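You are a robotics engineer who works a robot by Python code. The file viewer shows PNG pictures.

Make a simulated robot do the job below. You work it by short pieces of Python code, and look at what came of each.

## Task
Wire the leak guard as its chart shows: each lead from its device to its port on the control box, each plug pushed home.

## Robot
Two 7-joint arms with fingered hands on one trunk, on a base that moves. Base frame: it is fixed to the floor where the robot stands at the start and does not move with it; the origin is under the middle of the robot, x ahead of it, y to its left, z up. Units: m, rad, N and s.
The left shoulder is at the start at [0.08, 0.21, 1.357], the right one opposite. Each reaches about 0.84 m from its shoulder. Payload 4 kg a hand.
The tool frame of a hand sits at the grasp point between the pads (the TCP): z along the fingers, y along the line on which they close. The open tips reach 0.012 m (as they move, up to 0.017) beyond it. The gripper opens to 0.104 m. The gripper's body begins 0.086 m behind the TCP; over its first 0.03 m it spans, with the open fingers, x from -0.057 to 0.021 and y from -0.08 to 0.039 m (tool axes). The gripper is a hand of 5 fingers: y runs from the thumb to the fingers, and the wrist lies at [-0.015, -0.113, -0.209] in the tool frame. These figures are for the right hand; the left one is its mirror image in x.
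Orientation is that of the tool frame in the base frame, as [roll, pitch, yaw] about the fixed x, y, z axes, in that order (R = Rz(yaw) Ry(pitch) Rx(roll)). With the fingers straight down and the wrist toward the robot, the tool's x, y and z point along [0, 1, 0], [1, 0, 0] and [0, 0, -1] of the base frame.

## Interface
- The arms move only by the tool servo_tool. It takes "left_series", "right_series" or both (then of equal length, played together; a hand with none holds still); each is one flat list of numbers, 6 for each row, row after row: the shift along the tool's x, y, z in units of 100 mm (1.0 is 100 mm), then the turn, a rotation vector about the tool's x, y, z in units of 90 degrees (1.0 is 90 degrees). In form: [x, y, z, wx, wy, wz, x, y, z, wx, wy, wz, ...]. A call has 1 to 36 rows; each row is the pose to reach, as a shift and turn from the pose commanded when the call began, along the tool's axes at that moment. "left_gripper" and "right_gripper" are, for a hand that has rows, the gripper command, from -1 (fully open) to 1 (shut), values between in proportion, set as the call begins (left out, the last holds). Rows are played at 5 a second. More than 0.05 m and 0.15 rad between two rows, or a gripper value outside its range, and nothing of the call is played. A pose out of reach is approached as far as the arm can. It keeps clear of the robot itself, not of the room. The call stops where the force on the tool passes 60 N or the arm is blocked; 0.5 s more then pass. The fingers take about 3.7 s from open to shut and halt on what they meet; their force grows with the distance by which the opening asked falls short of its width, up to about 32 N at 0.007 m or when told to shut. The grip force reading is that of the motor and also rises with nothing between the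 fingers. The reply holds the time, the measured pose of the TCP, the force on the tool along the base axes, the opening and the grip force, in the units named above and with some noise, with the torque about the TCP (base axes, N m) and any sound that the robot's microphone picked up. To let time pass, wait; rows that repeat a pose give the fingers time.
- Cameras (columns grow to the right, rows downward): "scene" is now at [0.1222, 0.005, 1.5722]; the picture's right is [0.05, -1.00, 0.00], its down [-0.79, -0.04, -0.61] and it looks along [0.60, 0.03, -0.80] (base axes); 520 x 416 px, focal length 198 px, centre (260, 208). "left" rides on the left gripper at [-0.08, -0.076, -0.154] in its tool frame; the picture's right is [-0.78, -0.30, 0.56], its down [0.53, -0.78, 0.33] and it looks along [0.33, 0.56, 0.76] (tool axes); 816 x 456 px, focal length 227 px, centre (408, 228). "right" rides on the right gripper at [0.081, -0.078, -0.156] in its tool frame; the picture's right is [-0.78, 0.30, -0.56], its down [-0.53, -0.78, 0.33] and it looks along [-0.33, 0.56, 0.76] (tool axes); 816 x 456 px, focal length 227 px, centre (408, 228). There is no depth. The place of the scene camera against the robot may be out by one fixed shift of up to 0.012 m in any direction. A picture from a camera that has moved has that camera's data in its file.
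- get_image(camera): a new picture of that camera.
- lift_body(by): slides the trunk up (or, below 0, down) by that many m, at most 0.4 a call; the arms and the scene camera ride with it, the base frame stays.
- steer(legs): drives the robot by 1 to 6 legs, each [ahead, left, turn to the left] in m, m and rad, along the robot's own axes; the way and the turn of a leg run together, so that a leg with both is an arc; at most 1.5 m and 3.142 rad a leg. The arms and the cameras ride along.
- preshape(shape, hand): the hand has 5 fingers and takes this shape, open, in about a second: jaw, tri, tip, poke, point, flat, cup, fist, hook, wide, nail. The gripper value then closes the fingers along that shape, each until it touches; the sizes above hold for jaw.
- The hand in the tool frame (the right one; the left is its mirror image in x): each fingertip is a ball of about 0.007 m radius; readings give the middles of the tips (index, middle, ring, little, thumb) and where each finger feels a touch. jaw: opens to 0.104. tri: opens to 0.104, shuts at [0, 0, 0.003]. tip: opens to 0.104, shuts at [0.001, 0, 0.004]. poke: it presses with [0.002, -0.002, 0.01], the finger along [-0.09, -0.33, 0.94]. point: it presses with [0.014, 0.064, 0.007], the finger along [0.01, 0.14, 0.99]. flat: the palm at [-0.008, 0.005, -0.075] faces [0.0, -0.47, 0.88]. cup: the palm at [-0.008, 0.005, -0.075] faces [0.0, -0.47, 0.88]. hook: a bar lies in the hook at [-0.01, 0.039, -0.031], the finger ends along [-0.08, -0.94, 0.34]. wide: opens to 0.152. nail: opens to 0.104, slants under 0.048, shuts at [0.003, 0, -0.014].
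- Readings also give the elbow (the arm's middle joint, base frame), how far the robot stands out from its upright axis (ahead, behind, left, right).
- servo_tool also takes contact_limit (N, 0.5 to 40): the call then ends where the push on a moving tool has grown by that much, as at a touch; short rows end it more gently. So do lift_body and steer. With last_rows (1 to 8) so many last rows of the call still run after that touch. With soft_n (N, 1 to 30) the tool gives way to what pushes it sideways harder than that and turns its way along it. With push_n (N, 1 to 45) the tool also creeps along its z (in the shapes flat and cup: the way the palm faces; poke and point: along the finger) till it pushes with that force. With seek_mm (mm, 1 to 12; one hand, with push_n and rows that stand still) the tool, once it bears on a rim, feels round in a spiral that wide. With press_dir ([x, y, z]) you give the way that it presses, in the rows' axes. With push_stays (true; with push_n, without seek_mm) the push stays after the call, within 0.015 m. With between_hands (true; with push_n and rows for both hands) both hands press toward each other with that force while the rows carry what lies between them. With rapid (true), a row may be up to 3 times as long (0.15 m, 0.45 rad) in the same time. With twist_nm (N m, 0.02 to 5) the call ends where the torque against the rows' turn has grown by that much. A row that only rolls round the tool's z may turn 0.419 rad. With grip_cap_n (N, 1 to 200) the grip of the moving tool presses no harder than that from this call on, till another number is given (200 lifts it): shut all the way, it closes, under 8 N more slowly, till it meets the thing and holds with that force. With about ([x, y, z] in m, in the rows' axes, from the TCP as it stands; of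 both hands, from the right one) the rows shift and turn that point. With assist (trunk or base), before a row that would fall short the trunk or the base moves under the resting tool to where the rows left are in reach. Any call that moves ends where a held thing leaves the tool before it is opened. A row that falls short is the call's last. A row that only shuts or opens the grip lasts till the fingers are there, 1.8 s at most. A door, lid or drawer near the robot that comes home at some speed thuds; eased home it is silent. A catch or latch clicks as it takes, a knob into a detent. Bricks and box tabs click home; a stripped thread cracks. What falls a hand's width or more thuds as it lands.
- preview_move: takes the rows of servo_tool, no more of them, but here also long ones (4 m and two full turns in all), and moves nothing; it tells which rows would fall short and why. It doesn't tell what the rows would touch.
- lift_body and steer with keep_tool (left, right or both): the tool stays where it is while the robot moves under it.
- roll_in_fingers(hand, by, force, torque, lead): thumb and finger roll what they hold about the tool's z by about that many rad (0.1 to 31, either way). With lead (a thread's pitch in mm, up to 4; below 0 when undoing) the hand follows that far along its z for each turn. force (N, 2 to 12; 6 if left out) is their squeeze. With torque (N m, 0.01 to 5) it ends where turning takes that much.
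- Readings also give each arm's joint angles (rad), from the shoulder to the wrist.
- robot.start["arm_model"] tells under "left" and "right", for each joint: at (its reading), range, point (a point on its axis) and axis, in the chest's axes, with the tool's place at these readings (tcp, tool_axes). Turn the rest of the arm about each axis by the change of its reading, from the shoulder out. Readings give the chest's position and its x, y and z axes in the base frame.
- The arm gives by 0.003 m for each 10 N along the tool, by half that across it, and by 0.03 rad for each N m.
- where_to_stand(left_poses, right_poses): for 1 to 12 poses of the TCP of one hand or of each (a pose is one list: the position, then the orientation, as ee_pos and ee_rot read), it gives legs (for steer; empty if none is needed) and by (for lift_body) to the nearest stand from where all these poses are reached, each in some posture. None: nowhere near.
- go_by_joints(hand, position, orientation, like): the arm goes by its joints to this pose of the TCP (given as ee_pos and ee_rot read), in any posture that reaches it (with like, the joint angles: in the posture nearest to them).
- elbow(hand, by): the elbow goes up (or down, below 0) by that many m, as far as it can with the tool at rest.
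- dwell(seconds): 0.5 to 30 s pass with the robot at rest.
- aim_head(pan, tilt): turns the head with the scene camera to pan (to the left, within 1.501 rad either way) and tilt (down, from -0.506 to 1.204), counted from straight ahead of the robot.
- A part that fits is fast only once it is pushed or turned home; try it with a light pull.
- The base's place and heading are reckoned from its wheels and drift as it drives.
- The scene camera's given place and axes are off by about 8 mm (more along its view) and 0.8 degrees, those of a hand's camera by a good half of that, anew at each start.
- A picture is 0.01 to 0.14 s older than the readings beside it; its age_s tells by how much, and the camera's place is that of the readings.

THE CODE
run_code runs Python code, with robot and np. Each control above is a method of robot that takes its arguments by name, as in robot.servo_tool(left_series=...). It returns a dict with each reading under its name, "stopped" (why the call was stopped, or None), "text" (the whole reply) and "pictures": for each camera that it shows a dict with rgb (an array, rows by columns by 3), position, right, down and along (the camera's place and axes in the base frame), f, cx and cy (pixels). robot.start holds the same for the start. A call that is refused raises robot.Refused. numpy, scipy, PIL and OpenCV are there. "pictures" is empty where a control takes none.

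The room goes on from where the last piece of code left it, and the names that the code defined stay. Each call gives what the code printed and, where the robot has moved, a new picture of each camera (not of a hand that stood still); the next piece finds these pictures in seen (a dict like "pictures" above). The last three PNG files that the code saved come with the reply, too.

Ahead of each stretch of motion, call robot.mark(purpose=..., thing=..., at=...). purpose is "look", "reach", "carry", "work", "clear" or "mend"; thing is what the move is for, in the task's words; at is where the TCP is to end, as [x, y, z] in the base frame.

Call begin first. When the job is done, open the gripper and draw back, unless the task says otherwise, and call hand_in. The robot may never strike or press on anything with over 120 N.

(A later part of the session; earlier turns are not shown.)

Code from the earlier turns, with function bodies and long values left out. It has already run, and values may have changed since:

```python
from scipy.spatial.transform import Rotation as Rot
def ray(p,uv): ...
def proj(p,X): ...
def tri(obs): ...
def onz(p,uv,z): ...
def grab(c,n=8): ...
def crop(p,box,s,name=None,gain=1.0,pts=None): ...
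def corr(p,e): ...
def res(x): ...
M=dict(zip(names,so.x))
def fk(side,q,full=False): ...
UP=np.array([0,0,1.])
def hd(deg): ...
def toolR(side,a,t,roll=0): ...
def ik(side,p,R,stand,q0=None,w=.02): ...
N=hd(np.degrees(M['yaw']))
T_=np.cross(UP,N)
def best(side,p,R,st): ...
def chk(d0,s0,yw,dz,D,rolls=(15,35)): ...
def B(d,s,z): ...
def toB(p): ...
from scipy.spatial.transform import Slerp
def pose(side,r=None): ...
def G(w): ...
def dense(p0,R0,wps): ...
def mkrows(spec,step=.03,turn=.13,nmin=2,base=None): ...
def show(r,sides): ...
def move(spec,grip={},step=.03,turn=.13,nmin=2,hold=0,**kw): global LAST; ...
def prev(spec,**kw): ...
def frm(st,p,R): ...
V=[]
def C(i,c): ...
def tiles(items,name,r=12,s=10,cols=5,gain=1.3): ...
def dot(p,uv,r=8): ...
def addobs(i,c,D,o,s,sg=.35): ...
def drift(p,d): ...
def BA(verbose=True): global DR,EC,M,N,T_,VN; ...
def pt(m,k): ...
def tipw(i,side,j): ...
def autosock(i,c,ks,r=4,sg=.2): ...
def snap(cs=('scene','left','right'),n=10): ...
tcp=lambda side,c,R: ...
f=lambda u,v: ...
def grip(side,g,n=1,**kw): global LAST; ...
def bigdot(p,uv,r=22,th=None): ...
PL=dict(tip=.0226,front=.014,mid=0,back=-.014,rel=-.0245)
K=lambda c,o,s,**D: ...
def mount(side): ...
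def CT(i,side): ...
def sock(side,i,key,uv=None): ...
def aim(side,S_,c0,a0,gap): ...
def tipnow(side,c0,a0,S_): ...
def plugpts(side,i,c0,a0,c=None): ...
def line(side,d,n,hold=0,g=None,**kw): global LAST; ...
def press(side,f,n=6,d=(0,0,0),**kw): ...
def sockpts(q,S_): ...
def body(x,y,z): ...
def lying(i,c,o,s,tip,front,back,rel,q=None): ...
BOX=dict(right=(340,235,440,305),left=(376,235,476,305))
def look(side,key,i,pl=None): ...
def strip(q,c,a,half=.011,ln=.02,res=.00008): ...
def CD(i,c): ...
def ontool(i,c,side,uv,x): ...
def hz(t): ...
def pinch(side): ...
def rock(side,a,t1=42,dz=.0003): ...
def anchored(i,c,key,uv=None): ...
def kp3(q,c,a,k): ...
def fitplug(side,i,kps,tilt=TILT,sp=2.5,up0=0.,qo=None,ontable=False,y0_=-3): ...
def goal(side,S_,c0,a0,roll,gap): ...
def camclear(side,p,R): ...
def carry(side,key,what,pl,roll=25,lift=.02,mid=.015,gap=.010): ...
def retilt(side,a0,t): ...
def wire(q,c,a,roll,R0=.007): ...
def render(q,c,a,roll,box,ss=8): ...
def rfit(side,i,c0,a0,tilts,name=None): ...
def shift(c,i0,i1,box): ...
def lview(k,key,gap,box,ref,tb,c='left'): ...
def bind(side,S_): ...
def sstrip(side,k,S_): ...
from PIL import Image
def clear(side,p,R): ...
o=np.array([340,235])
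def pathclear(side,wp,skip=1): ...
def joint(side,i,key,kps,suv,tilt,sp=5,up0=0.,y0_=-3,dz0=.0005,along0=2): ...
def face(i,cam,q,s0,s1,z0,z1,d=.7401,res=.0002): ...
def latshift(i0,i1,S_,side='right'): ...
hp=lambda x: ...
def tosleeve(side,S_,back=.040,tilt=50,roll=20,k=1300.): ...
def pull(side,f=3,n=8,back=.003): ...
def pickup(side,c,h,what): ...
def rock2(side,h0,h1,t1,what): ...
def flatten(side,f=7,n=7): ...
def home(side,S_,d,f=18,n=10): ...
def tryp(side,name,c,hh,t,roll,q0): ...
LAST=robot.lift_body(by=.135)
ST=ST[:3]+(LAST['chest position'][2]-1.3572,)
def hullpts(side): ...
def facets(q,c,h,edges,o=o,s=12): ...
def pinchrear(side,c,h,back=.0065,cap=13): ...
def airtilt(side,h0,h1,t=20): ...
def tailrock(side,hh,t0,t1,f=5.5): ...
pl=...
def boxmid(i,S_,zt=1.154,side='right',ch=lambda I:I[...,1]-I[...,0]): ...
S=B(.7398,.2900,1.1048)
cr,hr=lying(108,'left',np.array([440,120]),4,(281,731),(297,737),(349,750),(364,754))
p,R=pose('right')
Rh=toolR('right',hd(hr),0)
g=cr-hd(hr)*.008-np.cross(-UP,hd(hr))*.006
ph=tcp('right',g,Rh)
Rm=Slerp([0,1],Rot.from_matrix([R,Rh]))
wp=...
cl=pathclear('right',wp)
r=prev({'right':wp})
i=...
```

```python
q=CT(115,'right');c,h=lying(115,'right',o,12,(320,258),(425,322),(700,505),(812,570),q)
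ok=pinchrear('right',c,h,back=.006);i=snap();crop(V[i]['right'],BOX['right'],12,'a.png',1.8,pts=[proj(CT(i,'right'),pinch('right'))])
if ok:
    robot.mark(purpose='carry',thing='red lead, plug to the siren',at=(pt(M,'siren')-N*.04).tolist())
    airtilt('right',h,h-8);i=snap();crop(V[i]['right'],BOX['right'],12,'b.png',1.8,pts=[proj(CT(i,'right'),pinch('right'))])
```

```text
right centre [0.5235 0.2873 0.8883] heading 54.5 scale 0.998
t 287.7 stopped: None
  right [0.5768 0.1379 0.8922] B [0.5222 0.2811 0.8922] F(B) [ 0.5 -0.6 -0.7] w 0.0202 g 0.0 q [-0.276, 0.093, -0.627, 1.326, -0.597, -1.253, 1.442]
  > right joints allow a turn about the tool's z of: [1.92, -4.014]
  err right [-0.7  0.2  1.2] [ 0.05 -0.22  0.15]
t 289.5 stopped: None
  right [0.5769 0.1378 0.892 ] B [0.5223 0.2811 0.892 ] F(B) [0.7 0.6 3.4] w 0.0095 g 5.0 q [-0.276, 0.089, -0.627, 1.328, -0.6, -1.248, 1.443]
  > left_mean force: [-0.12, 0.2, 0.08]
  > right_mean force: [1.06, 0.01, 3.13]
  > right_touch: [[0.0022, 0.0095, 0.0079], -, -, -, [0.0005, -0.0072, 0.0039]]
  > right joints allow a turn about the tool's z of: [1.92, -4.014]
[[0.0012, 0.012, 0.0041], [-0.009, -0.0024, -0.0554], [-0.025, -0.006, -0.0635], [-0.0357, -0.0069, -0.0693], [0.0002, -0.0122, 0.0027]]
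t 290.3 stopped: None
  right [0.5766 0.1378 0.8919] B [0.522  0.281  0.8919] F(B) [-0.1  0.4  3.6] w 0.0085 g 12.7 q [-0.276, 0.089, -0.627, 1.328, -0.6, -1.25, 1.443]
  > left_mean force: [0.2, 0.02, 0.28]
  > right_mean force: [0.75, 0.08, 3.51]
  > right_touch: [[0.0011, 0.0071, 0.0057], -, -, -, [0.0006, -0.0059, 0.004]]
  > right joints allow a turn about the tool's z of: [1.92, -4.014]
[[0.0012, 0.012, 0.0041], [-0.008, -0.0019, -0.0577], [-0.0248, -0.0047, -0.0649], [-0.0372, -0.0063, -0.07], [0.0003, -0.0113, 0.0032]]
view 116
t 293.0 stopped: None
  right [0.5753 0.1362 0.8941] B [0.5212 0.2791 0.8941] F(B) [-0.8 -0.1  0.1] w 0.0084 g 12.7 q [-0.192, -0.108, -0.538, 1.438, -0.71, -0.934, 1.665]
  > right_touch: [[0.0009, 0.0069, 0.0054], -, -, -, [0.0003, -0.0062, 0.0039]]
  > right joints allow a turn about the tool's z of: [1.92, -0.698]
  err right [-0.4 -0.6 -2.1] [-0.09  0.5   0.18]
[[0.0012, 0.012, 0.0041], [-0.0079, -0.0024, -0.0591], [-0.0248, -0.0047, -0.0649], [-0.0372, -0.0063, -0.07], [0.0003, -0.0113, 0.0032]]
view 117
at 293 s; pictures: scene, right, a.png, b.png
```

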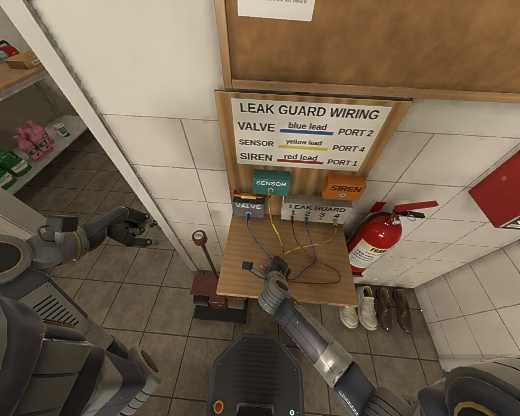

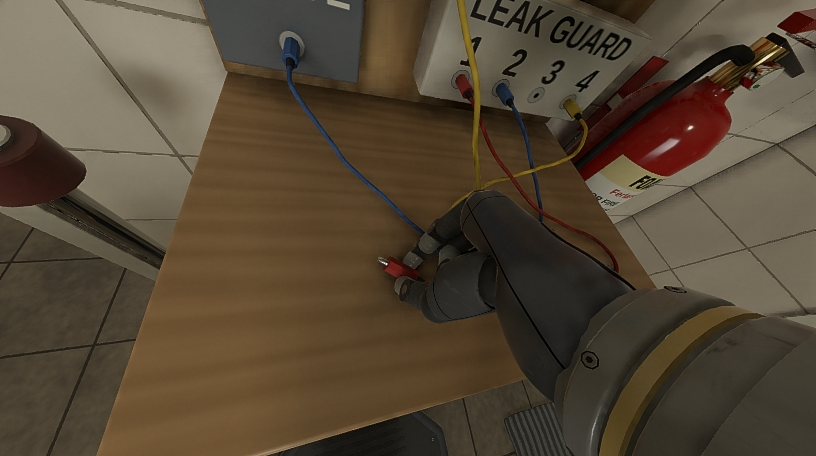

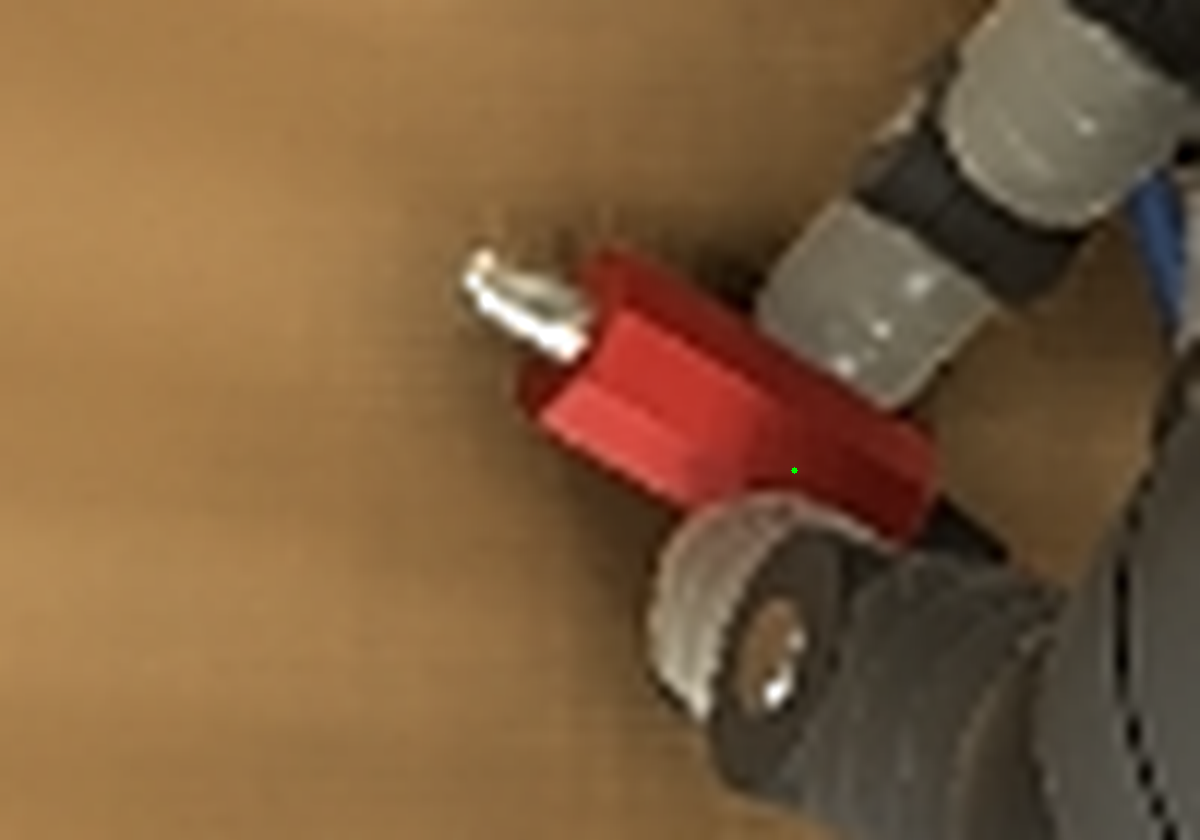

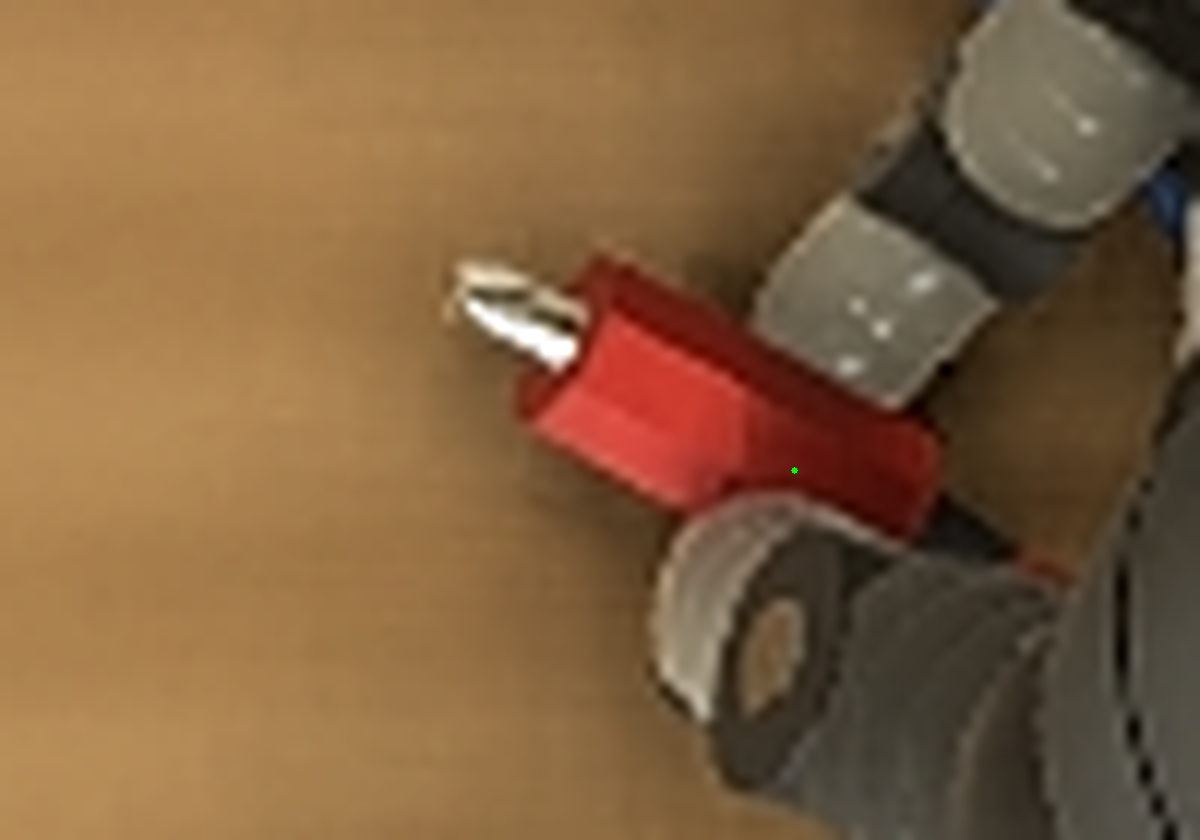

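```python
g=pinch('right')
for h1 in (20,35,46.5,60,75):
    q=np.array(LAST['right_joint angles']);out=[]
    for u in np.linspace(0,1,9)[1:]:
        Rg=toolR('right',hd(46.5+(h1-46.5)*u),20+29*u);qn,e,m,el=ik('right',tcp('right',g,Rg),Rg,ST,q);out.append(np.abs(qn-q).max());q=qn
    print(h1,np.round(q,2),'max step',np.round(max(out),2),np.round(el,2))
wp=[(tcp('right',g,toolR('right',hd(46.5),t)),toolR('right',hd(46.5),t)) for t in (35,49)];prev({'right':wp},turn=.09);print(LAST['right_elbow'])
```

```text
20 [-0.22 -0.15 -0.68  1.21 -1.3  -0.98  2.9 ] max step 0.17 [0.16 0.01 1.14]
35 [-0.19 -0.28 -0.45  1.3  -1.47 -0.54  2.75] max step 0.21 [0.12 0.02 1.15]
46.5 [-0.07 -0.32 -0.36  1.34 -1.51 -0.18  2.58] max step 0.39 [0.11 0.03 1.15]
60 [-0.74 -0.29  0.2   1.33 -0.25 -0.03  1.42] max step 0.21 [ 0.13 -0.03  1.15]
75 [-1.16 -0.28  0.66  1.28  1.53 -0.29 -0.42] max step 1.18 [ 0.15 -0.05  1.15]
8 rows: every row is in reach
right fingertips at the last pose, as now bent (base frame): [[0.586, 0.13, 0.893], [0.539, 0.101, 0.927], [0.527, 0.091, 0.918], [0.517, 0.084, 0.912], [0.568, 0.145, 0.892]]
[0.1776, 0.0097, 1.1321]
at 293 s; pictures: scene
```

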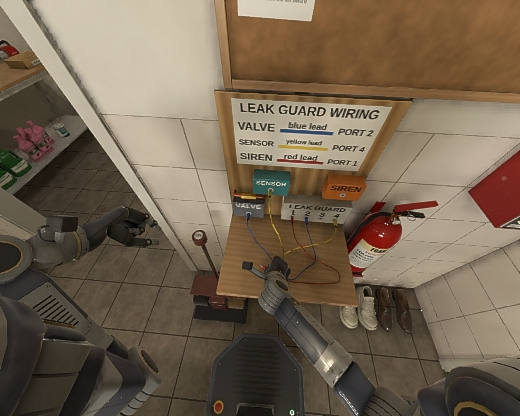

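```python
g=pinch('right');Rg=toolR('right',hd(34),20)
move({'right':[(tcp('right',g+UP*.001,Rg),Rg)]},turn=.11)
i=tailrock('right',34,20,49,5.5);crop(V[i]['left'],(490,270,570,340),13,'b.png',1.5)
```

```text
t 294.0 stopped: None
  right [0.5755 0.1371 0.8969] B [0.5211 0.28   0.8969] F(B) [-0.1 -0.1 -0.2] w 0.0084 g 12.5 q [-0.236, -0.03, -0.632, 1.377, -0.754, -1.154, 1.974]
  > right_touch: [[0.0014, 0.0064, 0.0052], -, -, -, [-0.0002, -0.0065, 0.005]]
  > right joints allow a turn about the tool's z of: [1.571, -1.047]
  err right [0.7 0.9 1.8] [ 0.04 -0.11  0.14]
7 rows: every row is in reach
right fingertips at the last pose, as now bent (base frame): [[0.584, 0.128, 0.891], [0.532, 0.11, 0.925], [0.518, 0.103, 0.916], [0.507, 0.098, 0.91], [0.57, 0.146, 0.891]]
t 295.7 stopped: None
  right [0.5736 0.1355 0.8918] B [0.5197 0.278  0.8918] F(B) [ 0.5 -0.1  3.3] w 0.0087 g 13.1 q [-0.229, -0.26, -0.454, 1.293, -1.454, -0.599, 2.772]
  > right_touch: [[-0.0003, 0.007, 0.0036], -, -, -, [0.0005, -0.0058, 0.0038]]
  > right joints allow a turn about the tool's z of: [2.094, -0.349]
  err right [-0.7 -0.8 -1.3] [-0.09  0.02 -0.32]
[[0.0018, 0.011, 0.0038], [-0.0079, -0.0024, -0.0591], [-0.0248, -0.0047, -0.0649], [-0.0371, -0.0044, -0.0713], [0.0003, -0.0113, 0.0032]] [-0.0509 -0.0031  0.01  ]
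view 118
at 296 s; pictures: scene, right, a.png, b.png
```

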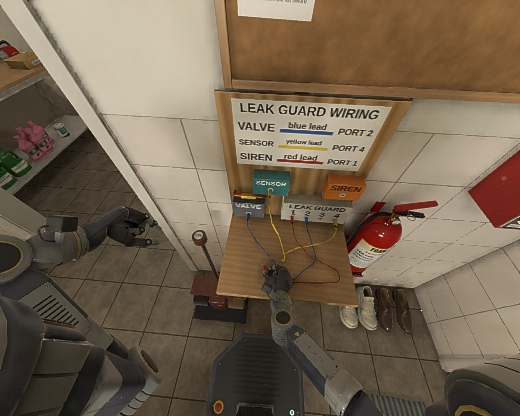

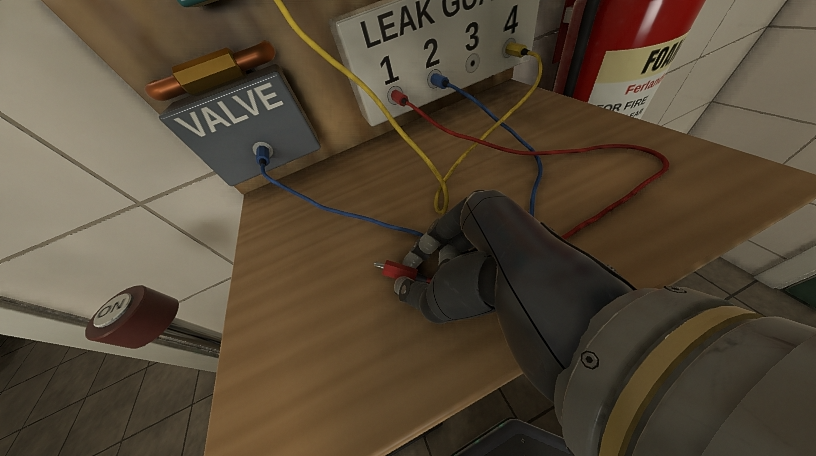

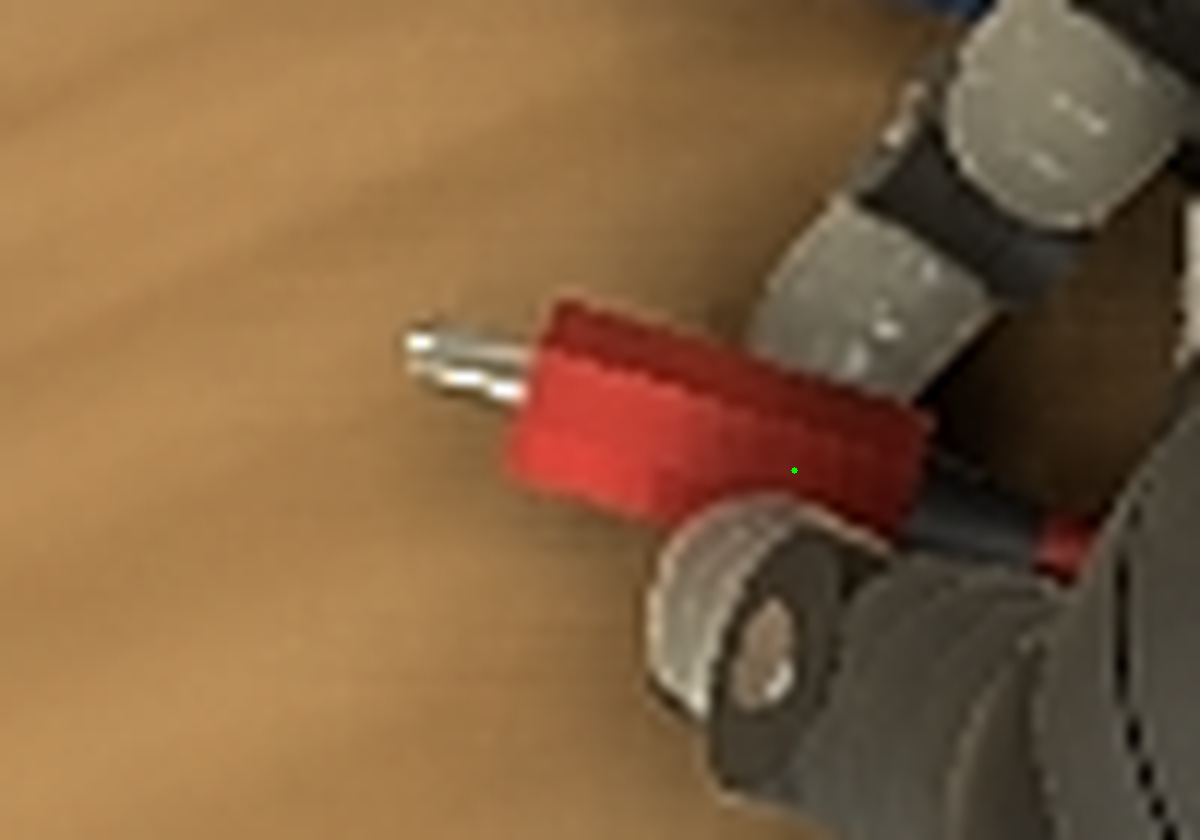

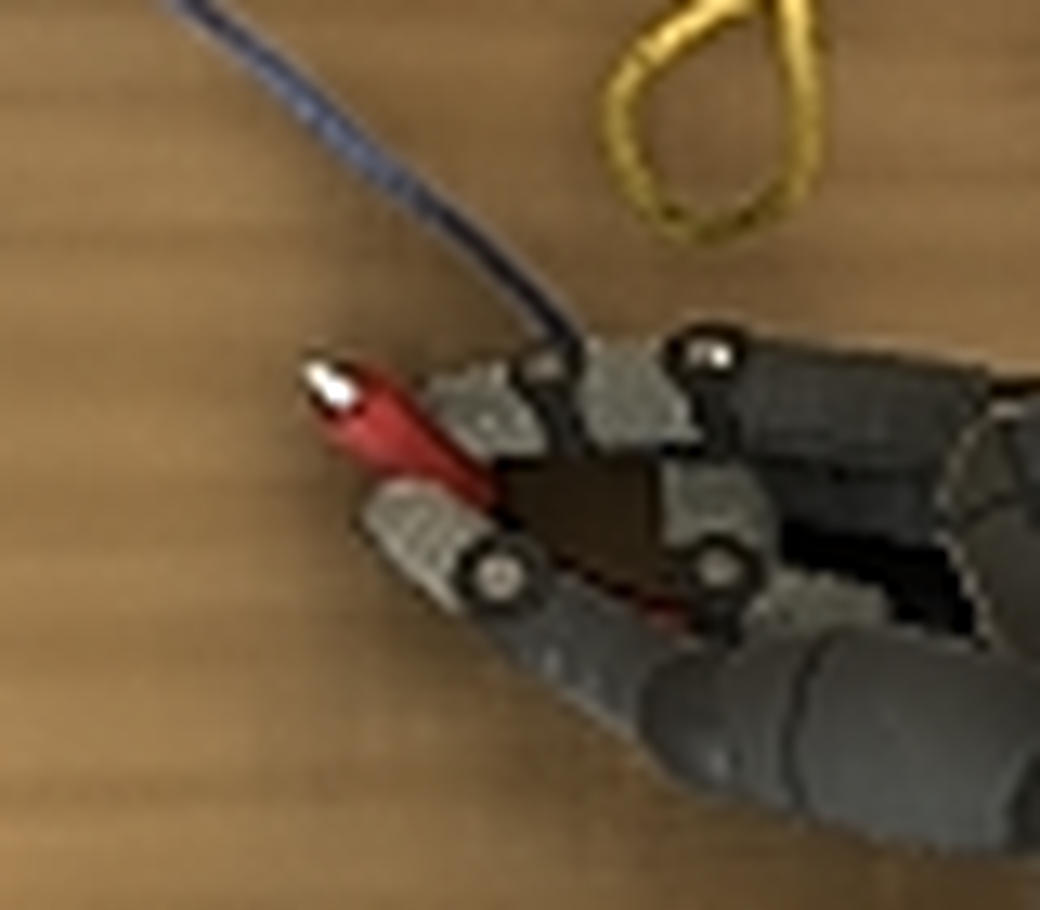

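```python
kp=K('right',o,12,tip=(404,345),front=(535,380),back=(905,487),rel=(1040,540))+K('left',np.array([490,270]),13,tip=(310,365),front=(355,405))
pl=fitplug('right',118,kp,tilt=30,sp=6,ontable=True)
_=fitplug('right',118,kp[:4],tilt=30,sp=6,ontable=True)
for t in (15,17,19,28):
    pr,Ri=goal('right',pt(M,'siren'),pl[0],retilt('right',pl[1],t),20,-.012);print(t,clear('right',pr,Ri),np.round(ik('right',pr,Ri,ST,[0.1,0.4,-0.1,1.6,-0.3,-1.6,1.8])[0],2))
```

```text
plug along,side,up mm; yaw,pitch deg [ 5.9  0.2  1.  -3.8  4.7] +- [0.2 0.3 0.5 1.  2.1] rel tilt 25.3 res [ 0.2 -0.9 -0.8 -0.  -0.   1.5  1.1 -1.  -0.6  0.7 -1.5  0.  -1.2]
  centre [0.5238 0.2849 0.8924] dir [0.5554 0.729  0.4   ]
plug along,side,up mm; yaw,pitch deg [ 6.1  0.4  0.3 -1.7 -0.6] +- [0.2 0.3 0.6 1.2 2.8] rel tilt 30.6 res [ 0.7 -0.4 -1.   0.1 -0.7  1.3  0.9 -1.1 -0.6]
  centre [0.5243 0.2851 0.8918] dir [0.6065 0.7302 0.3144]
15 {'control': (61, 18), 'valve': (273, 19), 'sensor': (174, 19), 'siren': (4, 17), 'board': (-8, 20)} [ 0.1   0.71 -0.09  1.28 -0.27 -1.81  1.67]
17 {'control': (61, 18), 'valve': (272, 19), 'sensor': (174, 19), 'siren': (5, 17), 'board': (-1, 20)} [ 0.1   0.69 -0.09  1.31 -0.27 -1.79  1.69]
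19 {'control': (61, 18), 'valve': (272, 19), 'sensor': (174, 19), 'siren': (6, 17), 'board': (6, 20)} [ 0.1   0.66 -0.09  1.34 -0.28 -1.77  1.71]
28 {'control': (60, 18), 'valve': (272, 19), 'sensor': (173, 19), 'siren': (9, 17), 'board': (38, 21)} [ 0.09  0.55 -0.1   1.46 -0.31 -1.66  1.81]
at 296 s; pictures: none, as the robot has not moved
```

```python
grip('right',1,2,grip_cap_n=5);grip('right',1,2,grip_cap_n=13);i=snap()
crop(V[i]['right'],BOX['right'],12,'a.png',1.7,pts=[proj(CT(i,'right'),pinch('right'))]);crop(V[i]['left'],(490,270,570,340),13,'b.png',1.5)
```

```text
t 296.6 stopped: None
  right [0.5734 0.1355 0.8914] B [0.5195 0.2779 0.8914] F(B) [1.2 0.3 3.8] w 0.0092 g 5.9 q [-0.229, -0.26, -0.454, 1.292, -1.454, -0.599, 2.775]
  > left_mean force: [0.1, 0.0, 0.08]
  > right_mean force: [0.26, -0.3, 3.63]
  > right_touch: [[0.0006, 0.0062, 0.0059], -, -, -, [-0.0001, -0.0071, 0.0043]]
  > right joints allow a turn about the tool's z of: [2.094, -0.349]
[[0.001, 0.0132, 0.0041], [-0.0079, -0.0024, -0.0591], [-0.0248, -0.0047, -0.0649], [-0.0371, -0.0044, -0.0713], [-0.0001, -0.012, 0.0024]]
t 297.4 stopped: None
  right [0.5736 0.1355 0.8915] B [0.5197 0.278  0.8915] F(B) [0.6 0.8 3.2] w 0.0086 g 13.3 q [-0.229, -0.26, -0.454, 1.292, -1.456, -0.599, 2.775]
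  > left_mean force: [0.0, -0.2, 0.04]
  > right_mean force: [0.77, 0.05, 3.17]
  > right_touch: [[0.0011, 0.0068, 0.0044], -, -, -, [-0.0001, -0.0065, 0.0043]]
  > right joints allow a turn about the tool's z of: [2.094, -0.349]
[[0.0005, 0.0105, 0.0045], [-0.0076, -0.0019, -0.0576], [-0.0248, -0.0047, -0.0649], [-0.0369, -0.0065, -0.0702], [-0.0001, -0.012, 0.0024]]
view 119
at 297 s; pictures: scene, a.png, b.png
```

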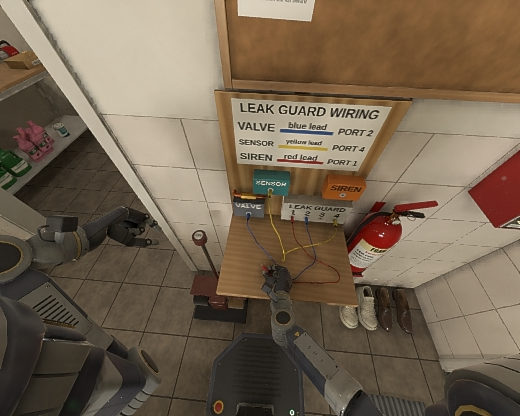

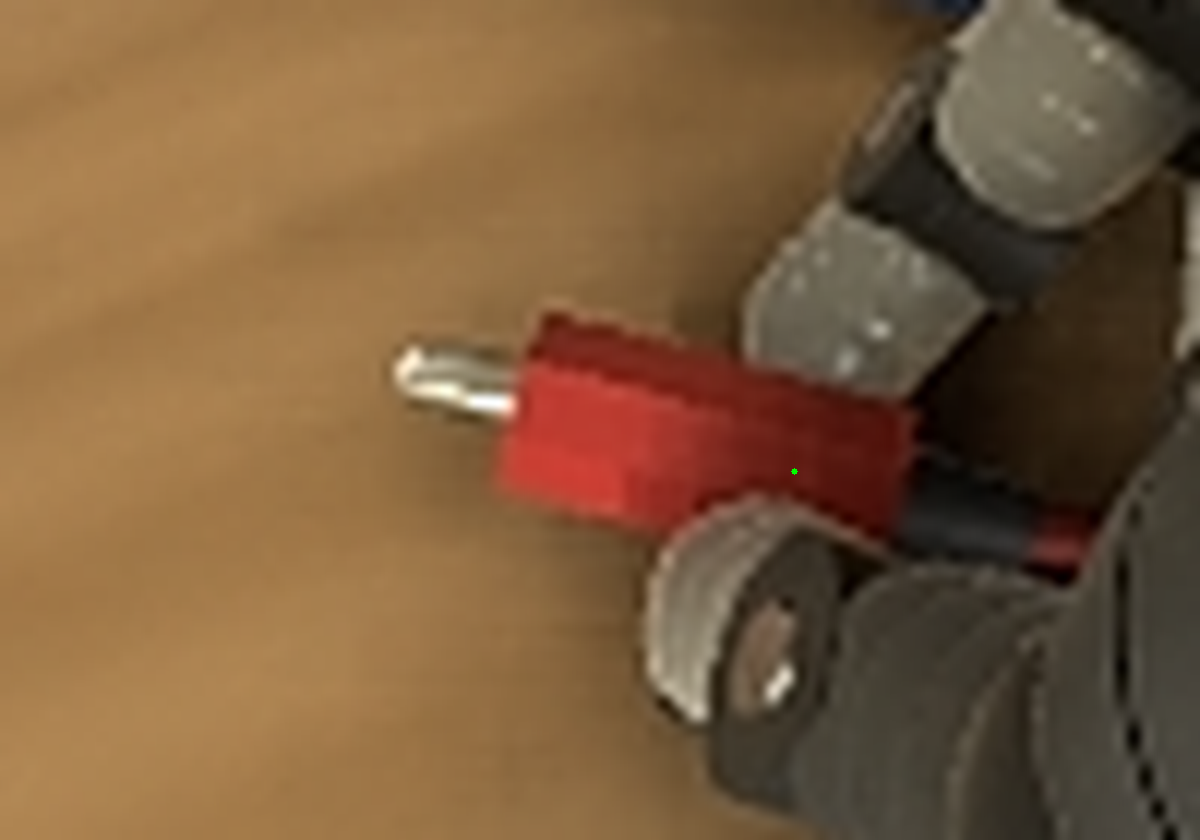

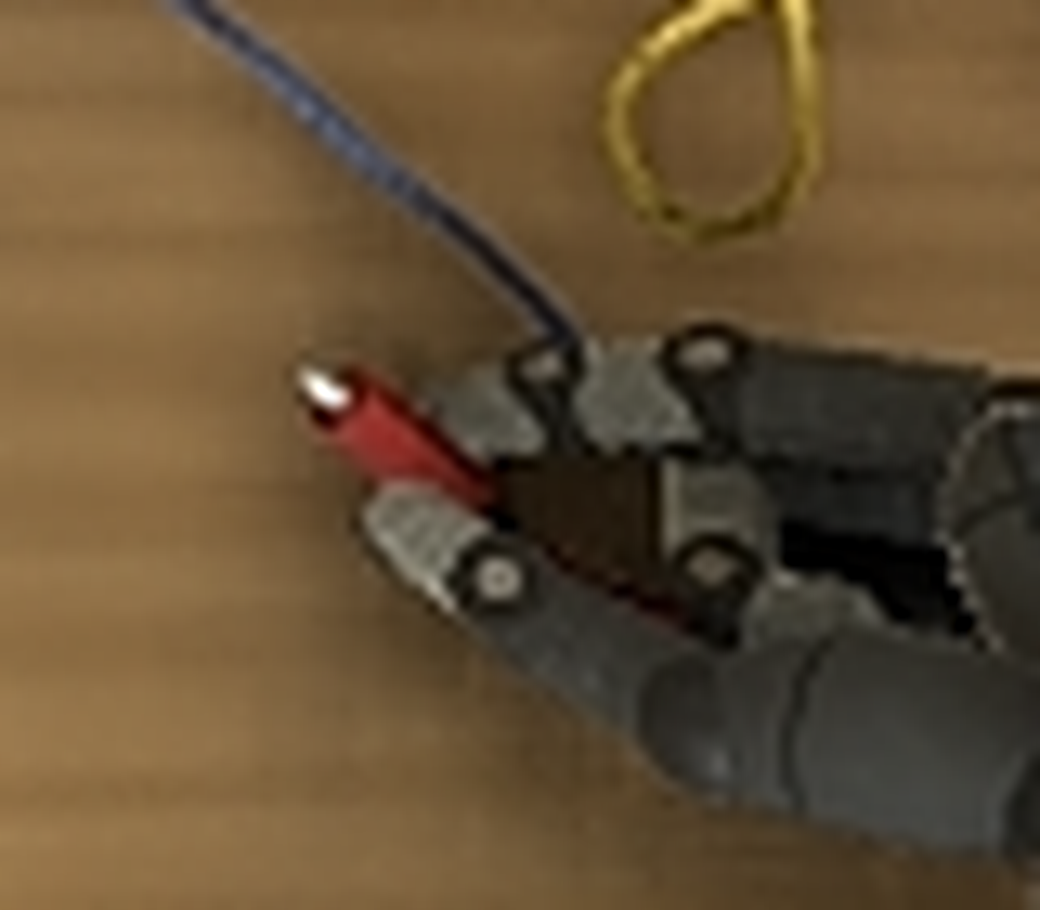

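```python
kp=K('right',o,12,tip=(394,365),front=(522,395),back=(897,485),rel=(1035,535))+K('left',np.array([490,270]),13,tip=(303,371),front=(349,410))
pl=fitplug('right',119,kp,tilt=30,sp=6,ontable=True)
t_=np.degrees(np.arctan2(pl[1][2],pl[1][0]))-4
pl=(pl[0],retilt('right',pl[1],t_))
pre,Ri=goal('right',pt(M,'siren')+UP*.0015+T_*.002,pl[0],retilt('right',pl[1],max(t_,28)),19,.011);print(clear('right',pre+N*.016,Ri))
p,R=pose('right');Rm=Slerp([0,1],Rot.from_matrix([R,Ri]))
wp=[(p+UP*.03-T_*.005,Rm(.05).as_matrix()),(B(.535,.15,.99),Rm(.45).as_matrix()),(B(.62,.05,1.08),Rm(.85).as_matrix()),(pre-N*.022+T_*.002,Rm(.98).as_matrix()),(pre,Ri)]
cl=pathclear('right',wp);r=prev({'right':wp},step=.028,turn=.11)
if cl>=3 and r['text'].startswith('every row'):
    robot.mark(purpose='carry',thing='red lead, plug to the siren',at=pre.tolist())
    move({'right':wp},step=.028,turn=.11);i=snap();print(LAST['right_fingertips']);look('right','siren',i,pl)
    uv=proj(C(i,'scene'),pt(M,'siren'));x,y=int(uv[0])//10*10,int(uv[1])//10*10;print(x-20,y-20);crop(V[i]['scene'],(x-20,y-20,x+40,y+40),16,'c.png',1.4)
```

```text
plug along,side,up mm; yaw,pitch deg [ 6.3 -0.5  0.9 -5.7  3.4] +- [0.2 0.3 0.5 1.  2.2] rel tilt 26.6 res [-0.5 -1.  -0.4 -0.2  0.3  1.9  1.1 -1.3 -0.8  0.6 -1.6 -0.1 -1.2]
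  centre [0.5236 0.2857 0.8921] dir [0.5357 0.7555 0.3772]
{'control': (65, 18), 'valve': (271, 19), 'sensor': (172, 19), 'siren': (17, 17), 'board': (43, 21)}
path clearance mm {'control': (73, 18), 'valve': (198, 17), 'sensor': (175, 19), 'siren': (33, 17), 'board': (59, 21)}
21 rows: every row is in reach
right fingertips at the last pose, as now bent (base frame): [[0.68, -0.162, 1.098], [0.646, -0.154, 1.151], [0.629, -0.146, 1.151], [0.618, -0.139, 1.151], [0.687, -0.142, 1.106]]
t 302.1 stopped: None
  right [ 0.6822 -0.153   1.1045] B [0.6986 0.027  1.1045] F(B) [ 0.1  0.9 -0.1] w 0.0079 g 13.5 q [0.061, 0.499, -0.089, 1.546, -0.358, -1.71, 1.829]
  > right_touch: [[0.0018, 0.0076, 0.0047], -, -, -, [0.0009, -0.0059, 0.0037]]
  > right joints allow a turn about the tool's z of: [2.269, -4.887]
  err right [ 1.4 -0.7 -1.9] [-0.1   0.1   0.02]
view 120
[[0.0035, 0.011, 0.0042], [-0.0077, -0.0018, -0.0589], [-0.0248, -0.0047, -0.0649], [-0.0377, -0.0049, -0.0708], [0.0012, -0.0128, 0.0036]]
other box (610, 140, 680, 210)
320 170
at 302 s; pictures: scene, right, a.png, b.png, c.png
```

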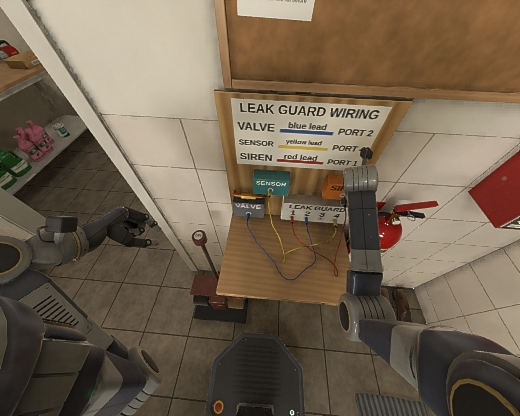

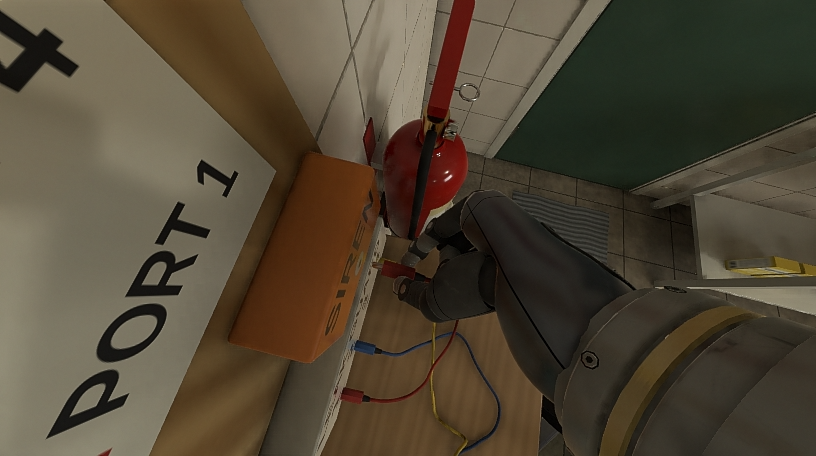

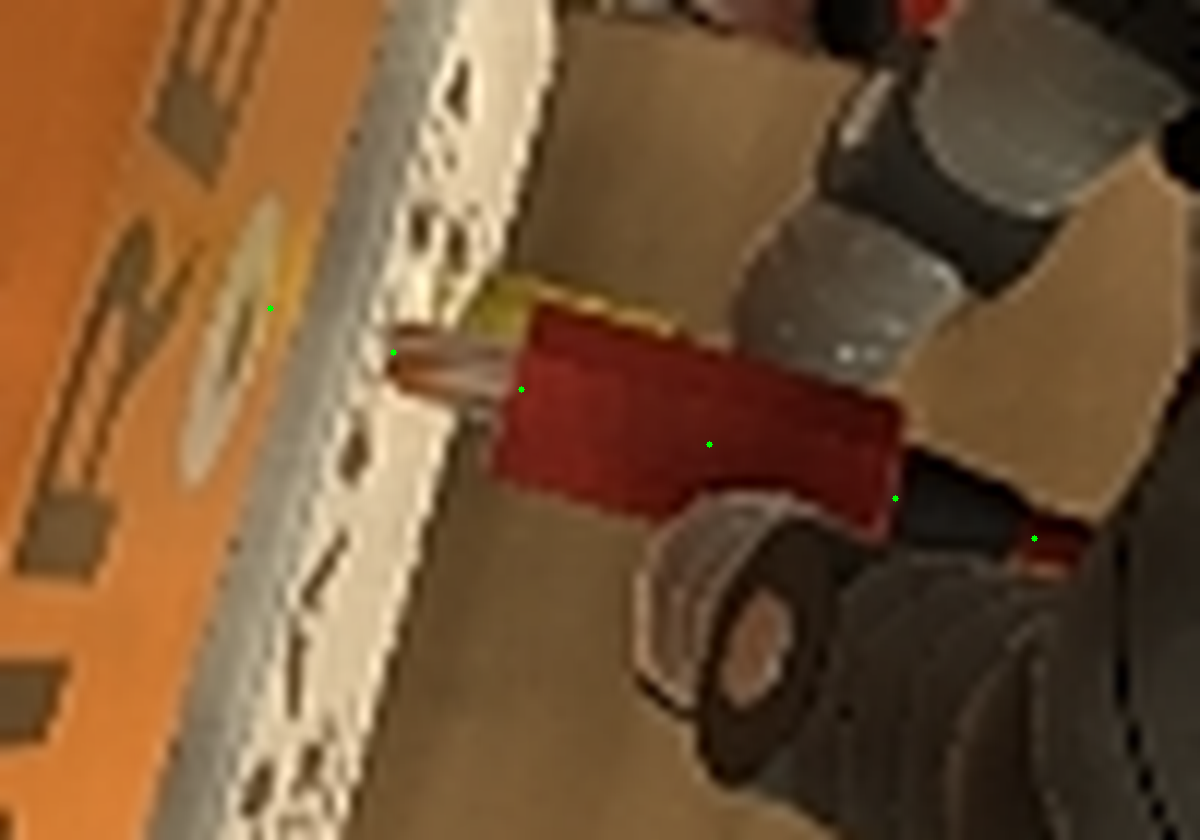

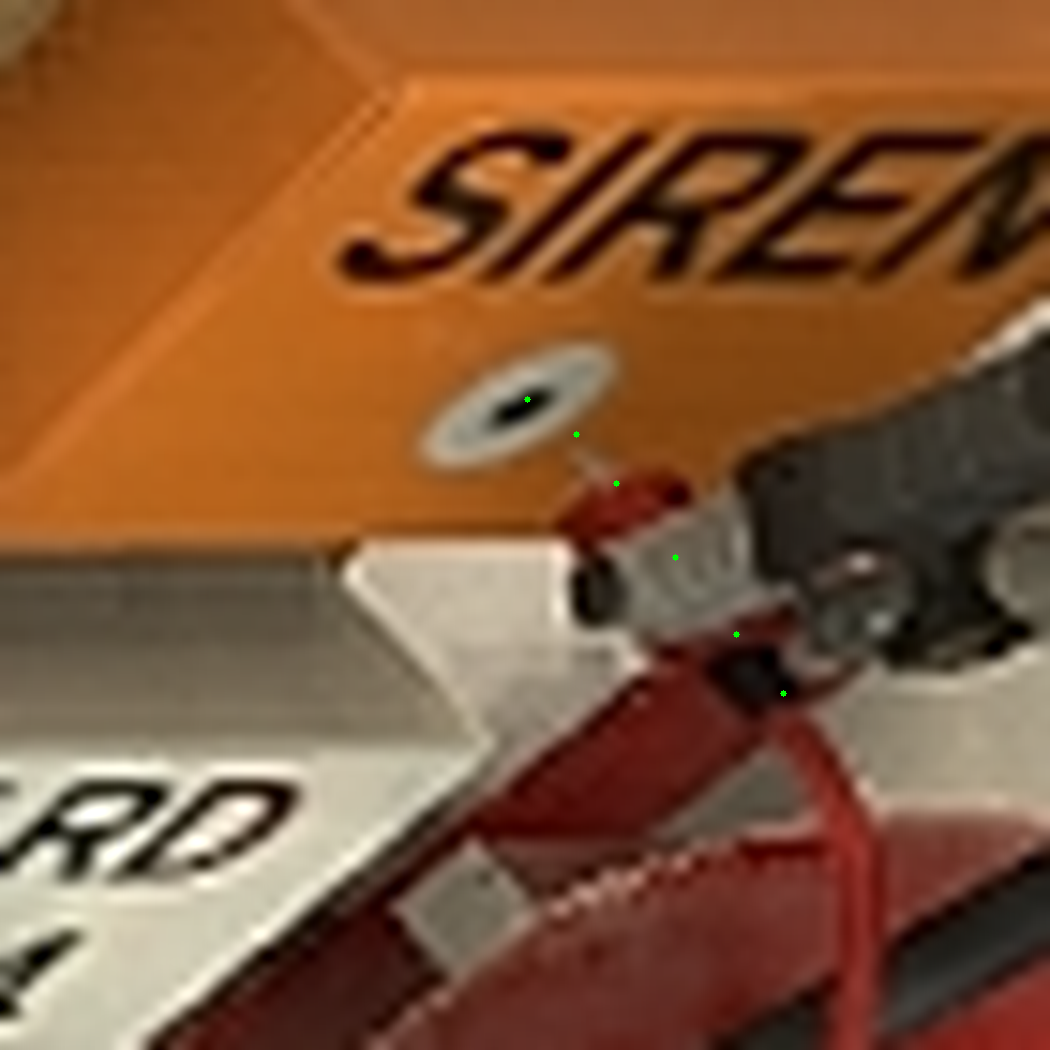

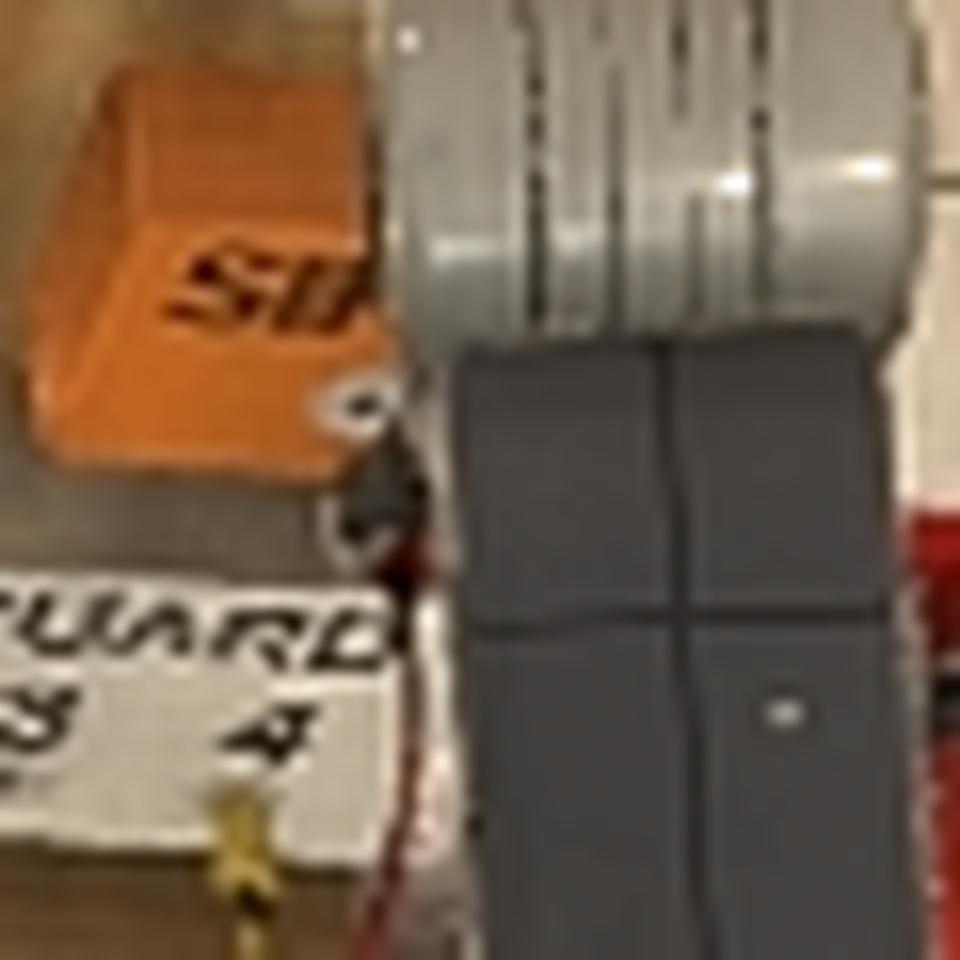

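```python
ol=np.array([610,140])
kp=K('right',o,12,tip=(385,352),front=(515,388),back=(882,482),rel=(1020,530))+K('left',ol,15,tip=(572,447),front=(614,497),back=(728,650),rel=(772,712))
pl,S=joint('right',120,'siren',kp,{'right':np.array([234,343])/12+o,'left':np.array([518,407])/15+ol},26,sp=5,dz0=.0015,along0=7,y0_=-4)
Image.fromarray(np.hstack([sstrip('right',120,S),sstrip('left',120,S)])).save('a.png')
print(toB(pinch('right')))
```

```text
plug along,side,up; yaw,pitch [ 7.2 -0.  -0.4 -7.1  4.7] +- [0.2 0.3 0.6 0.7 1. ] rel tilt 21.3 res [-0.6 -0.3 -0.9 -0.4  0.4  1.6  0.1 -0.8  0.6  0.5  0.1  0.6  0.5  0.8  0.7  0.6]
socket [0.7412 0.0304 1.1045] tip-socket [-10.2  -1.9  -0.1] +- [0.3 0.3 0.7] dir [ 0.9931 -0.0131  0.1167]
[0.7004 0.0294 1.1021]
at 302 s; pictures: a.png
```

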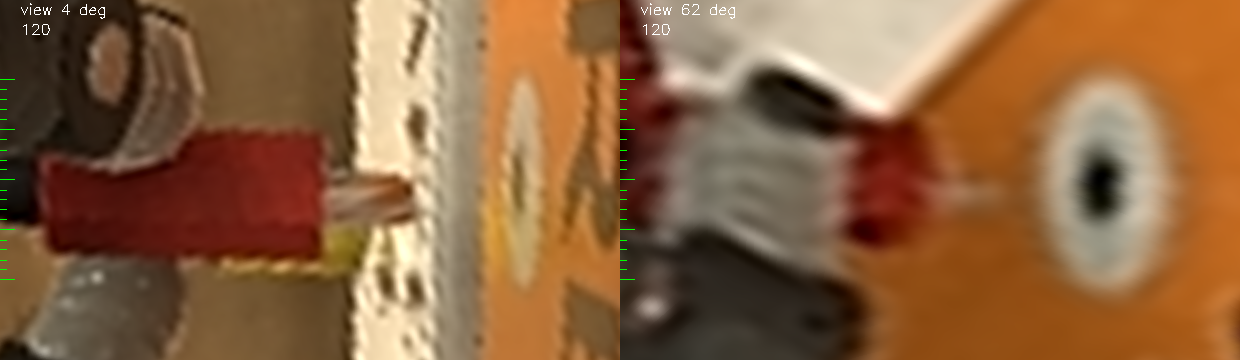

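```python
import inspect
print(S, toB(S), pl)
Rg=None
pg,Rg=aim('right',S,pl[0],retilt('right',pl[1],22.5),.004)
pg=S-N*.004-Rg@(pl[0]+pl[1]*PL['tip'])
print(toB(pg), clear('right',pg,Rg))
robot.mark(purpose='carry',thing='red plug to the siren socket',at=[float(x) for x in pg])
move({'right':[(pg,Rg)]},step=.006,turn=.07)
i=snap()
print(i,len(V))
print(tipnow('right',*pl,S))
```

```text
[ 0.7242 -0.1606  1.1045] [0.7412 0.0304 1.1045] (array([ 0.0063, -0.0017,  0.007 ]), array([ 0.9247, -0.1229,  0.3604]))
[0.705  0.0287 1.1077] {'control': (70, 18), 'valve': (271, 19), 'sensor': (172, 19), 'siren': (25, 17), 'board': (30, 20)}
t 303.3 stopped: None
  right [ 0.6884 -0.1541  1.1077] B [0.7049 0.0275 1.1077] F(B) [-1.  -1.1 -0.2] w 0.0079 g 12.7 q [0.054, 0.595, -0.084, 1.447, -0.347, -1.796, 1.791]
  > right_touch: [[0.0023, 0.0077, 0.0052], -, -, -, [0.001, -0.0065, 0.0034]]
  > right joints allow a turn about the tool's z of: [1.92, -4.887]
  err right [-0.4 -1.1  0. ] [0.32 0.02 0.19]
view 121
121 122
tip - socket (d,s,z) mm [-4.1 -1.1 -0. ] dir [ 0.9998 -0.0033  0.0181]
None
at 304 s; pictures: scene, right
```

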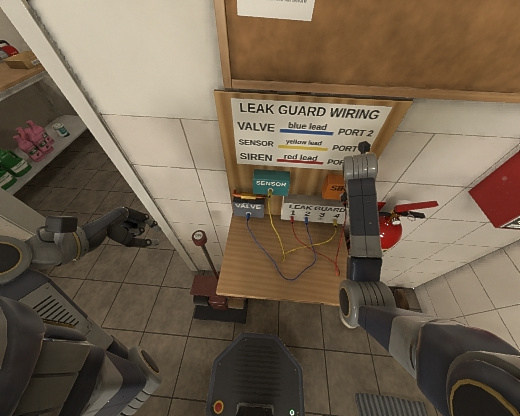

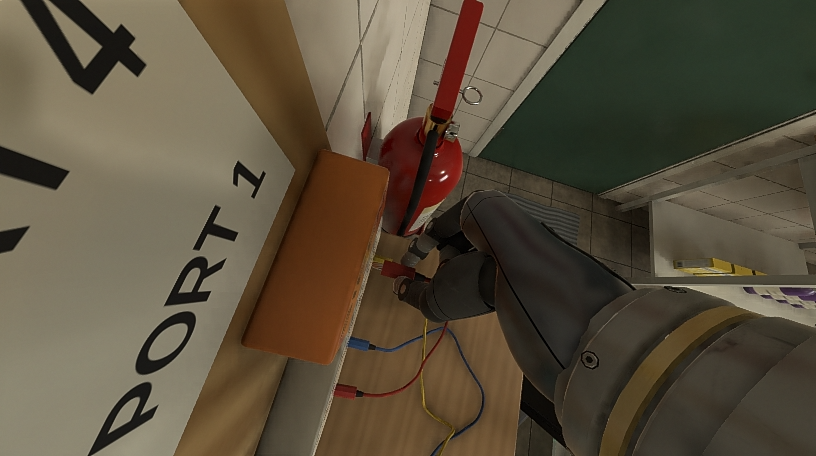

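```python
from PIL import Image
im=np.hstack([sstrip('right',121,S),sstrip('left',121,S)])
Image.fromarray(im.astype(np.uint8)).save('strips.png')
```

```text
at 304 s; pictures: strips.png
```

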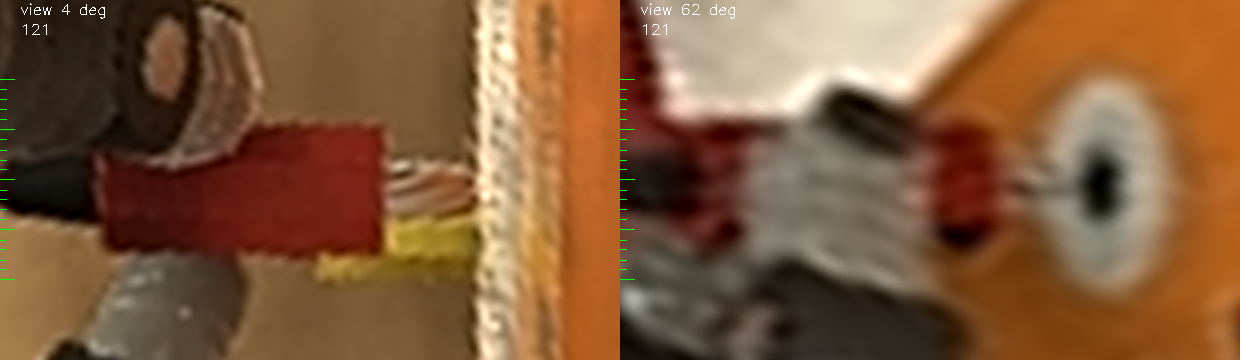

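```python
WHAT='red plug into the siren'
robot.mark(purpose='work',thing=WHAT,at=(pose('right')[0]+N*.016).tolist())
press('right',4,9,d=T_*.0008)
print('pinch - socket',np.round(toB(pinch('right')-S)*1000,1))
tipnow('right',*pl,S);bind('right',S)
i=snap()
Image.fromarray(np.hstack([sstrip('right',i,S),sstrip('left',i,S)])).save('strips.png')
```

```text
t 305.8 stopped: None
  right [ 0.6948 -0.1544  1.1082] B [0.7112 0.0288 1.1082] F(B) [-3.7 -0.1 -0.2] w 0.0073 g 13.0 q [0.052, 0.616, -0.082, 1.41, -0.347, -1.785, 1.798]
  > left_mean force: [0.04, 0.1, 0.1]
  > right_mean force: [-0.9, 0.14, -0.27]
  > right_touch: [[0.0008, 0.0081, 0.0045], -, -, -, [0.0011, -0.0057, 0.0048]]
  > right joints allow a turn about the tool's z of: [1.92, -4.887]
  moment [-0.0051  0.0193 -0.05  ]
pinch - socket [-28.5   0.9   1.1]
tip - socket (d,s,z) mm [2.2 0.2 0.4] dir [ 0.9998 -0.0073  0.0161]
  moment about socket [-0.004 -0.    -0.051]
view 122
at 306 s; pictures: scene, right, strips.png
```

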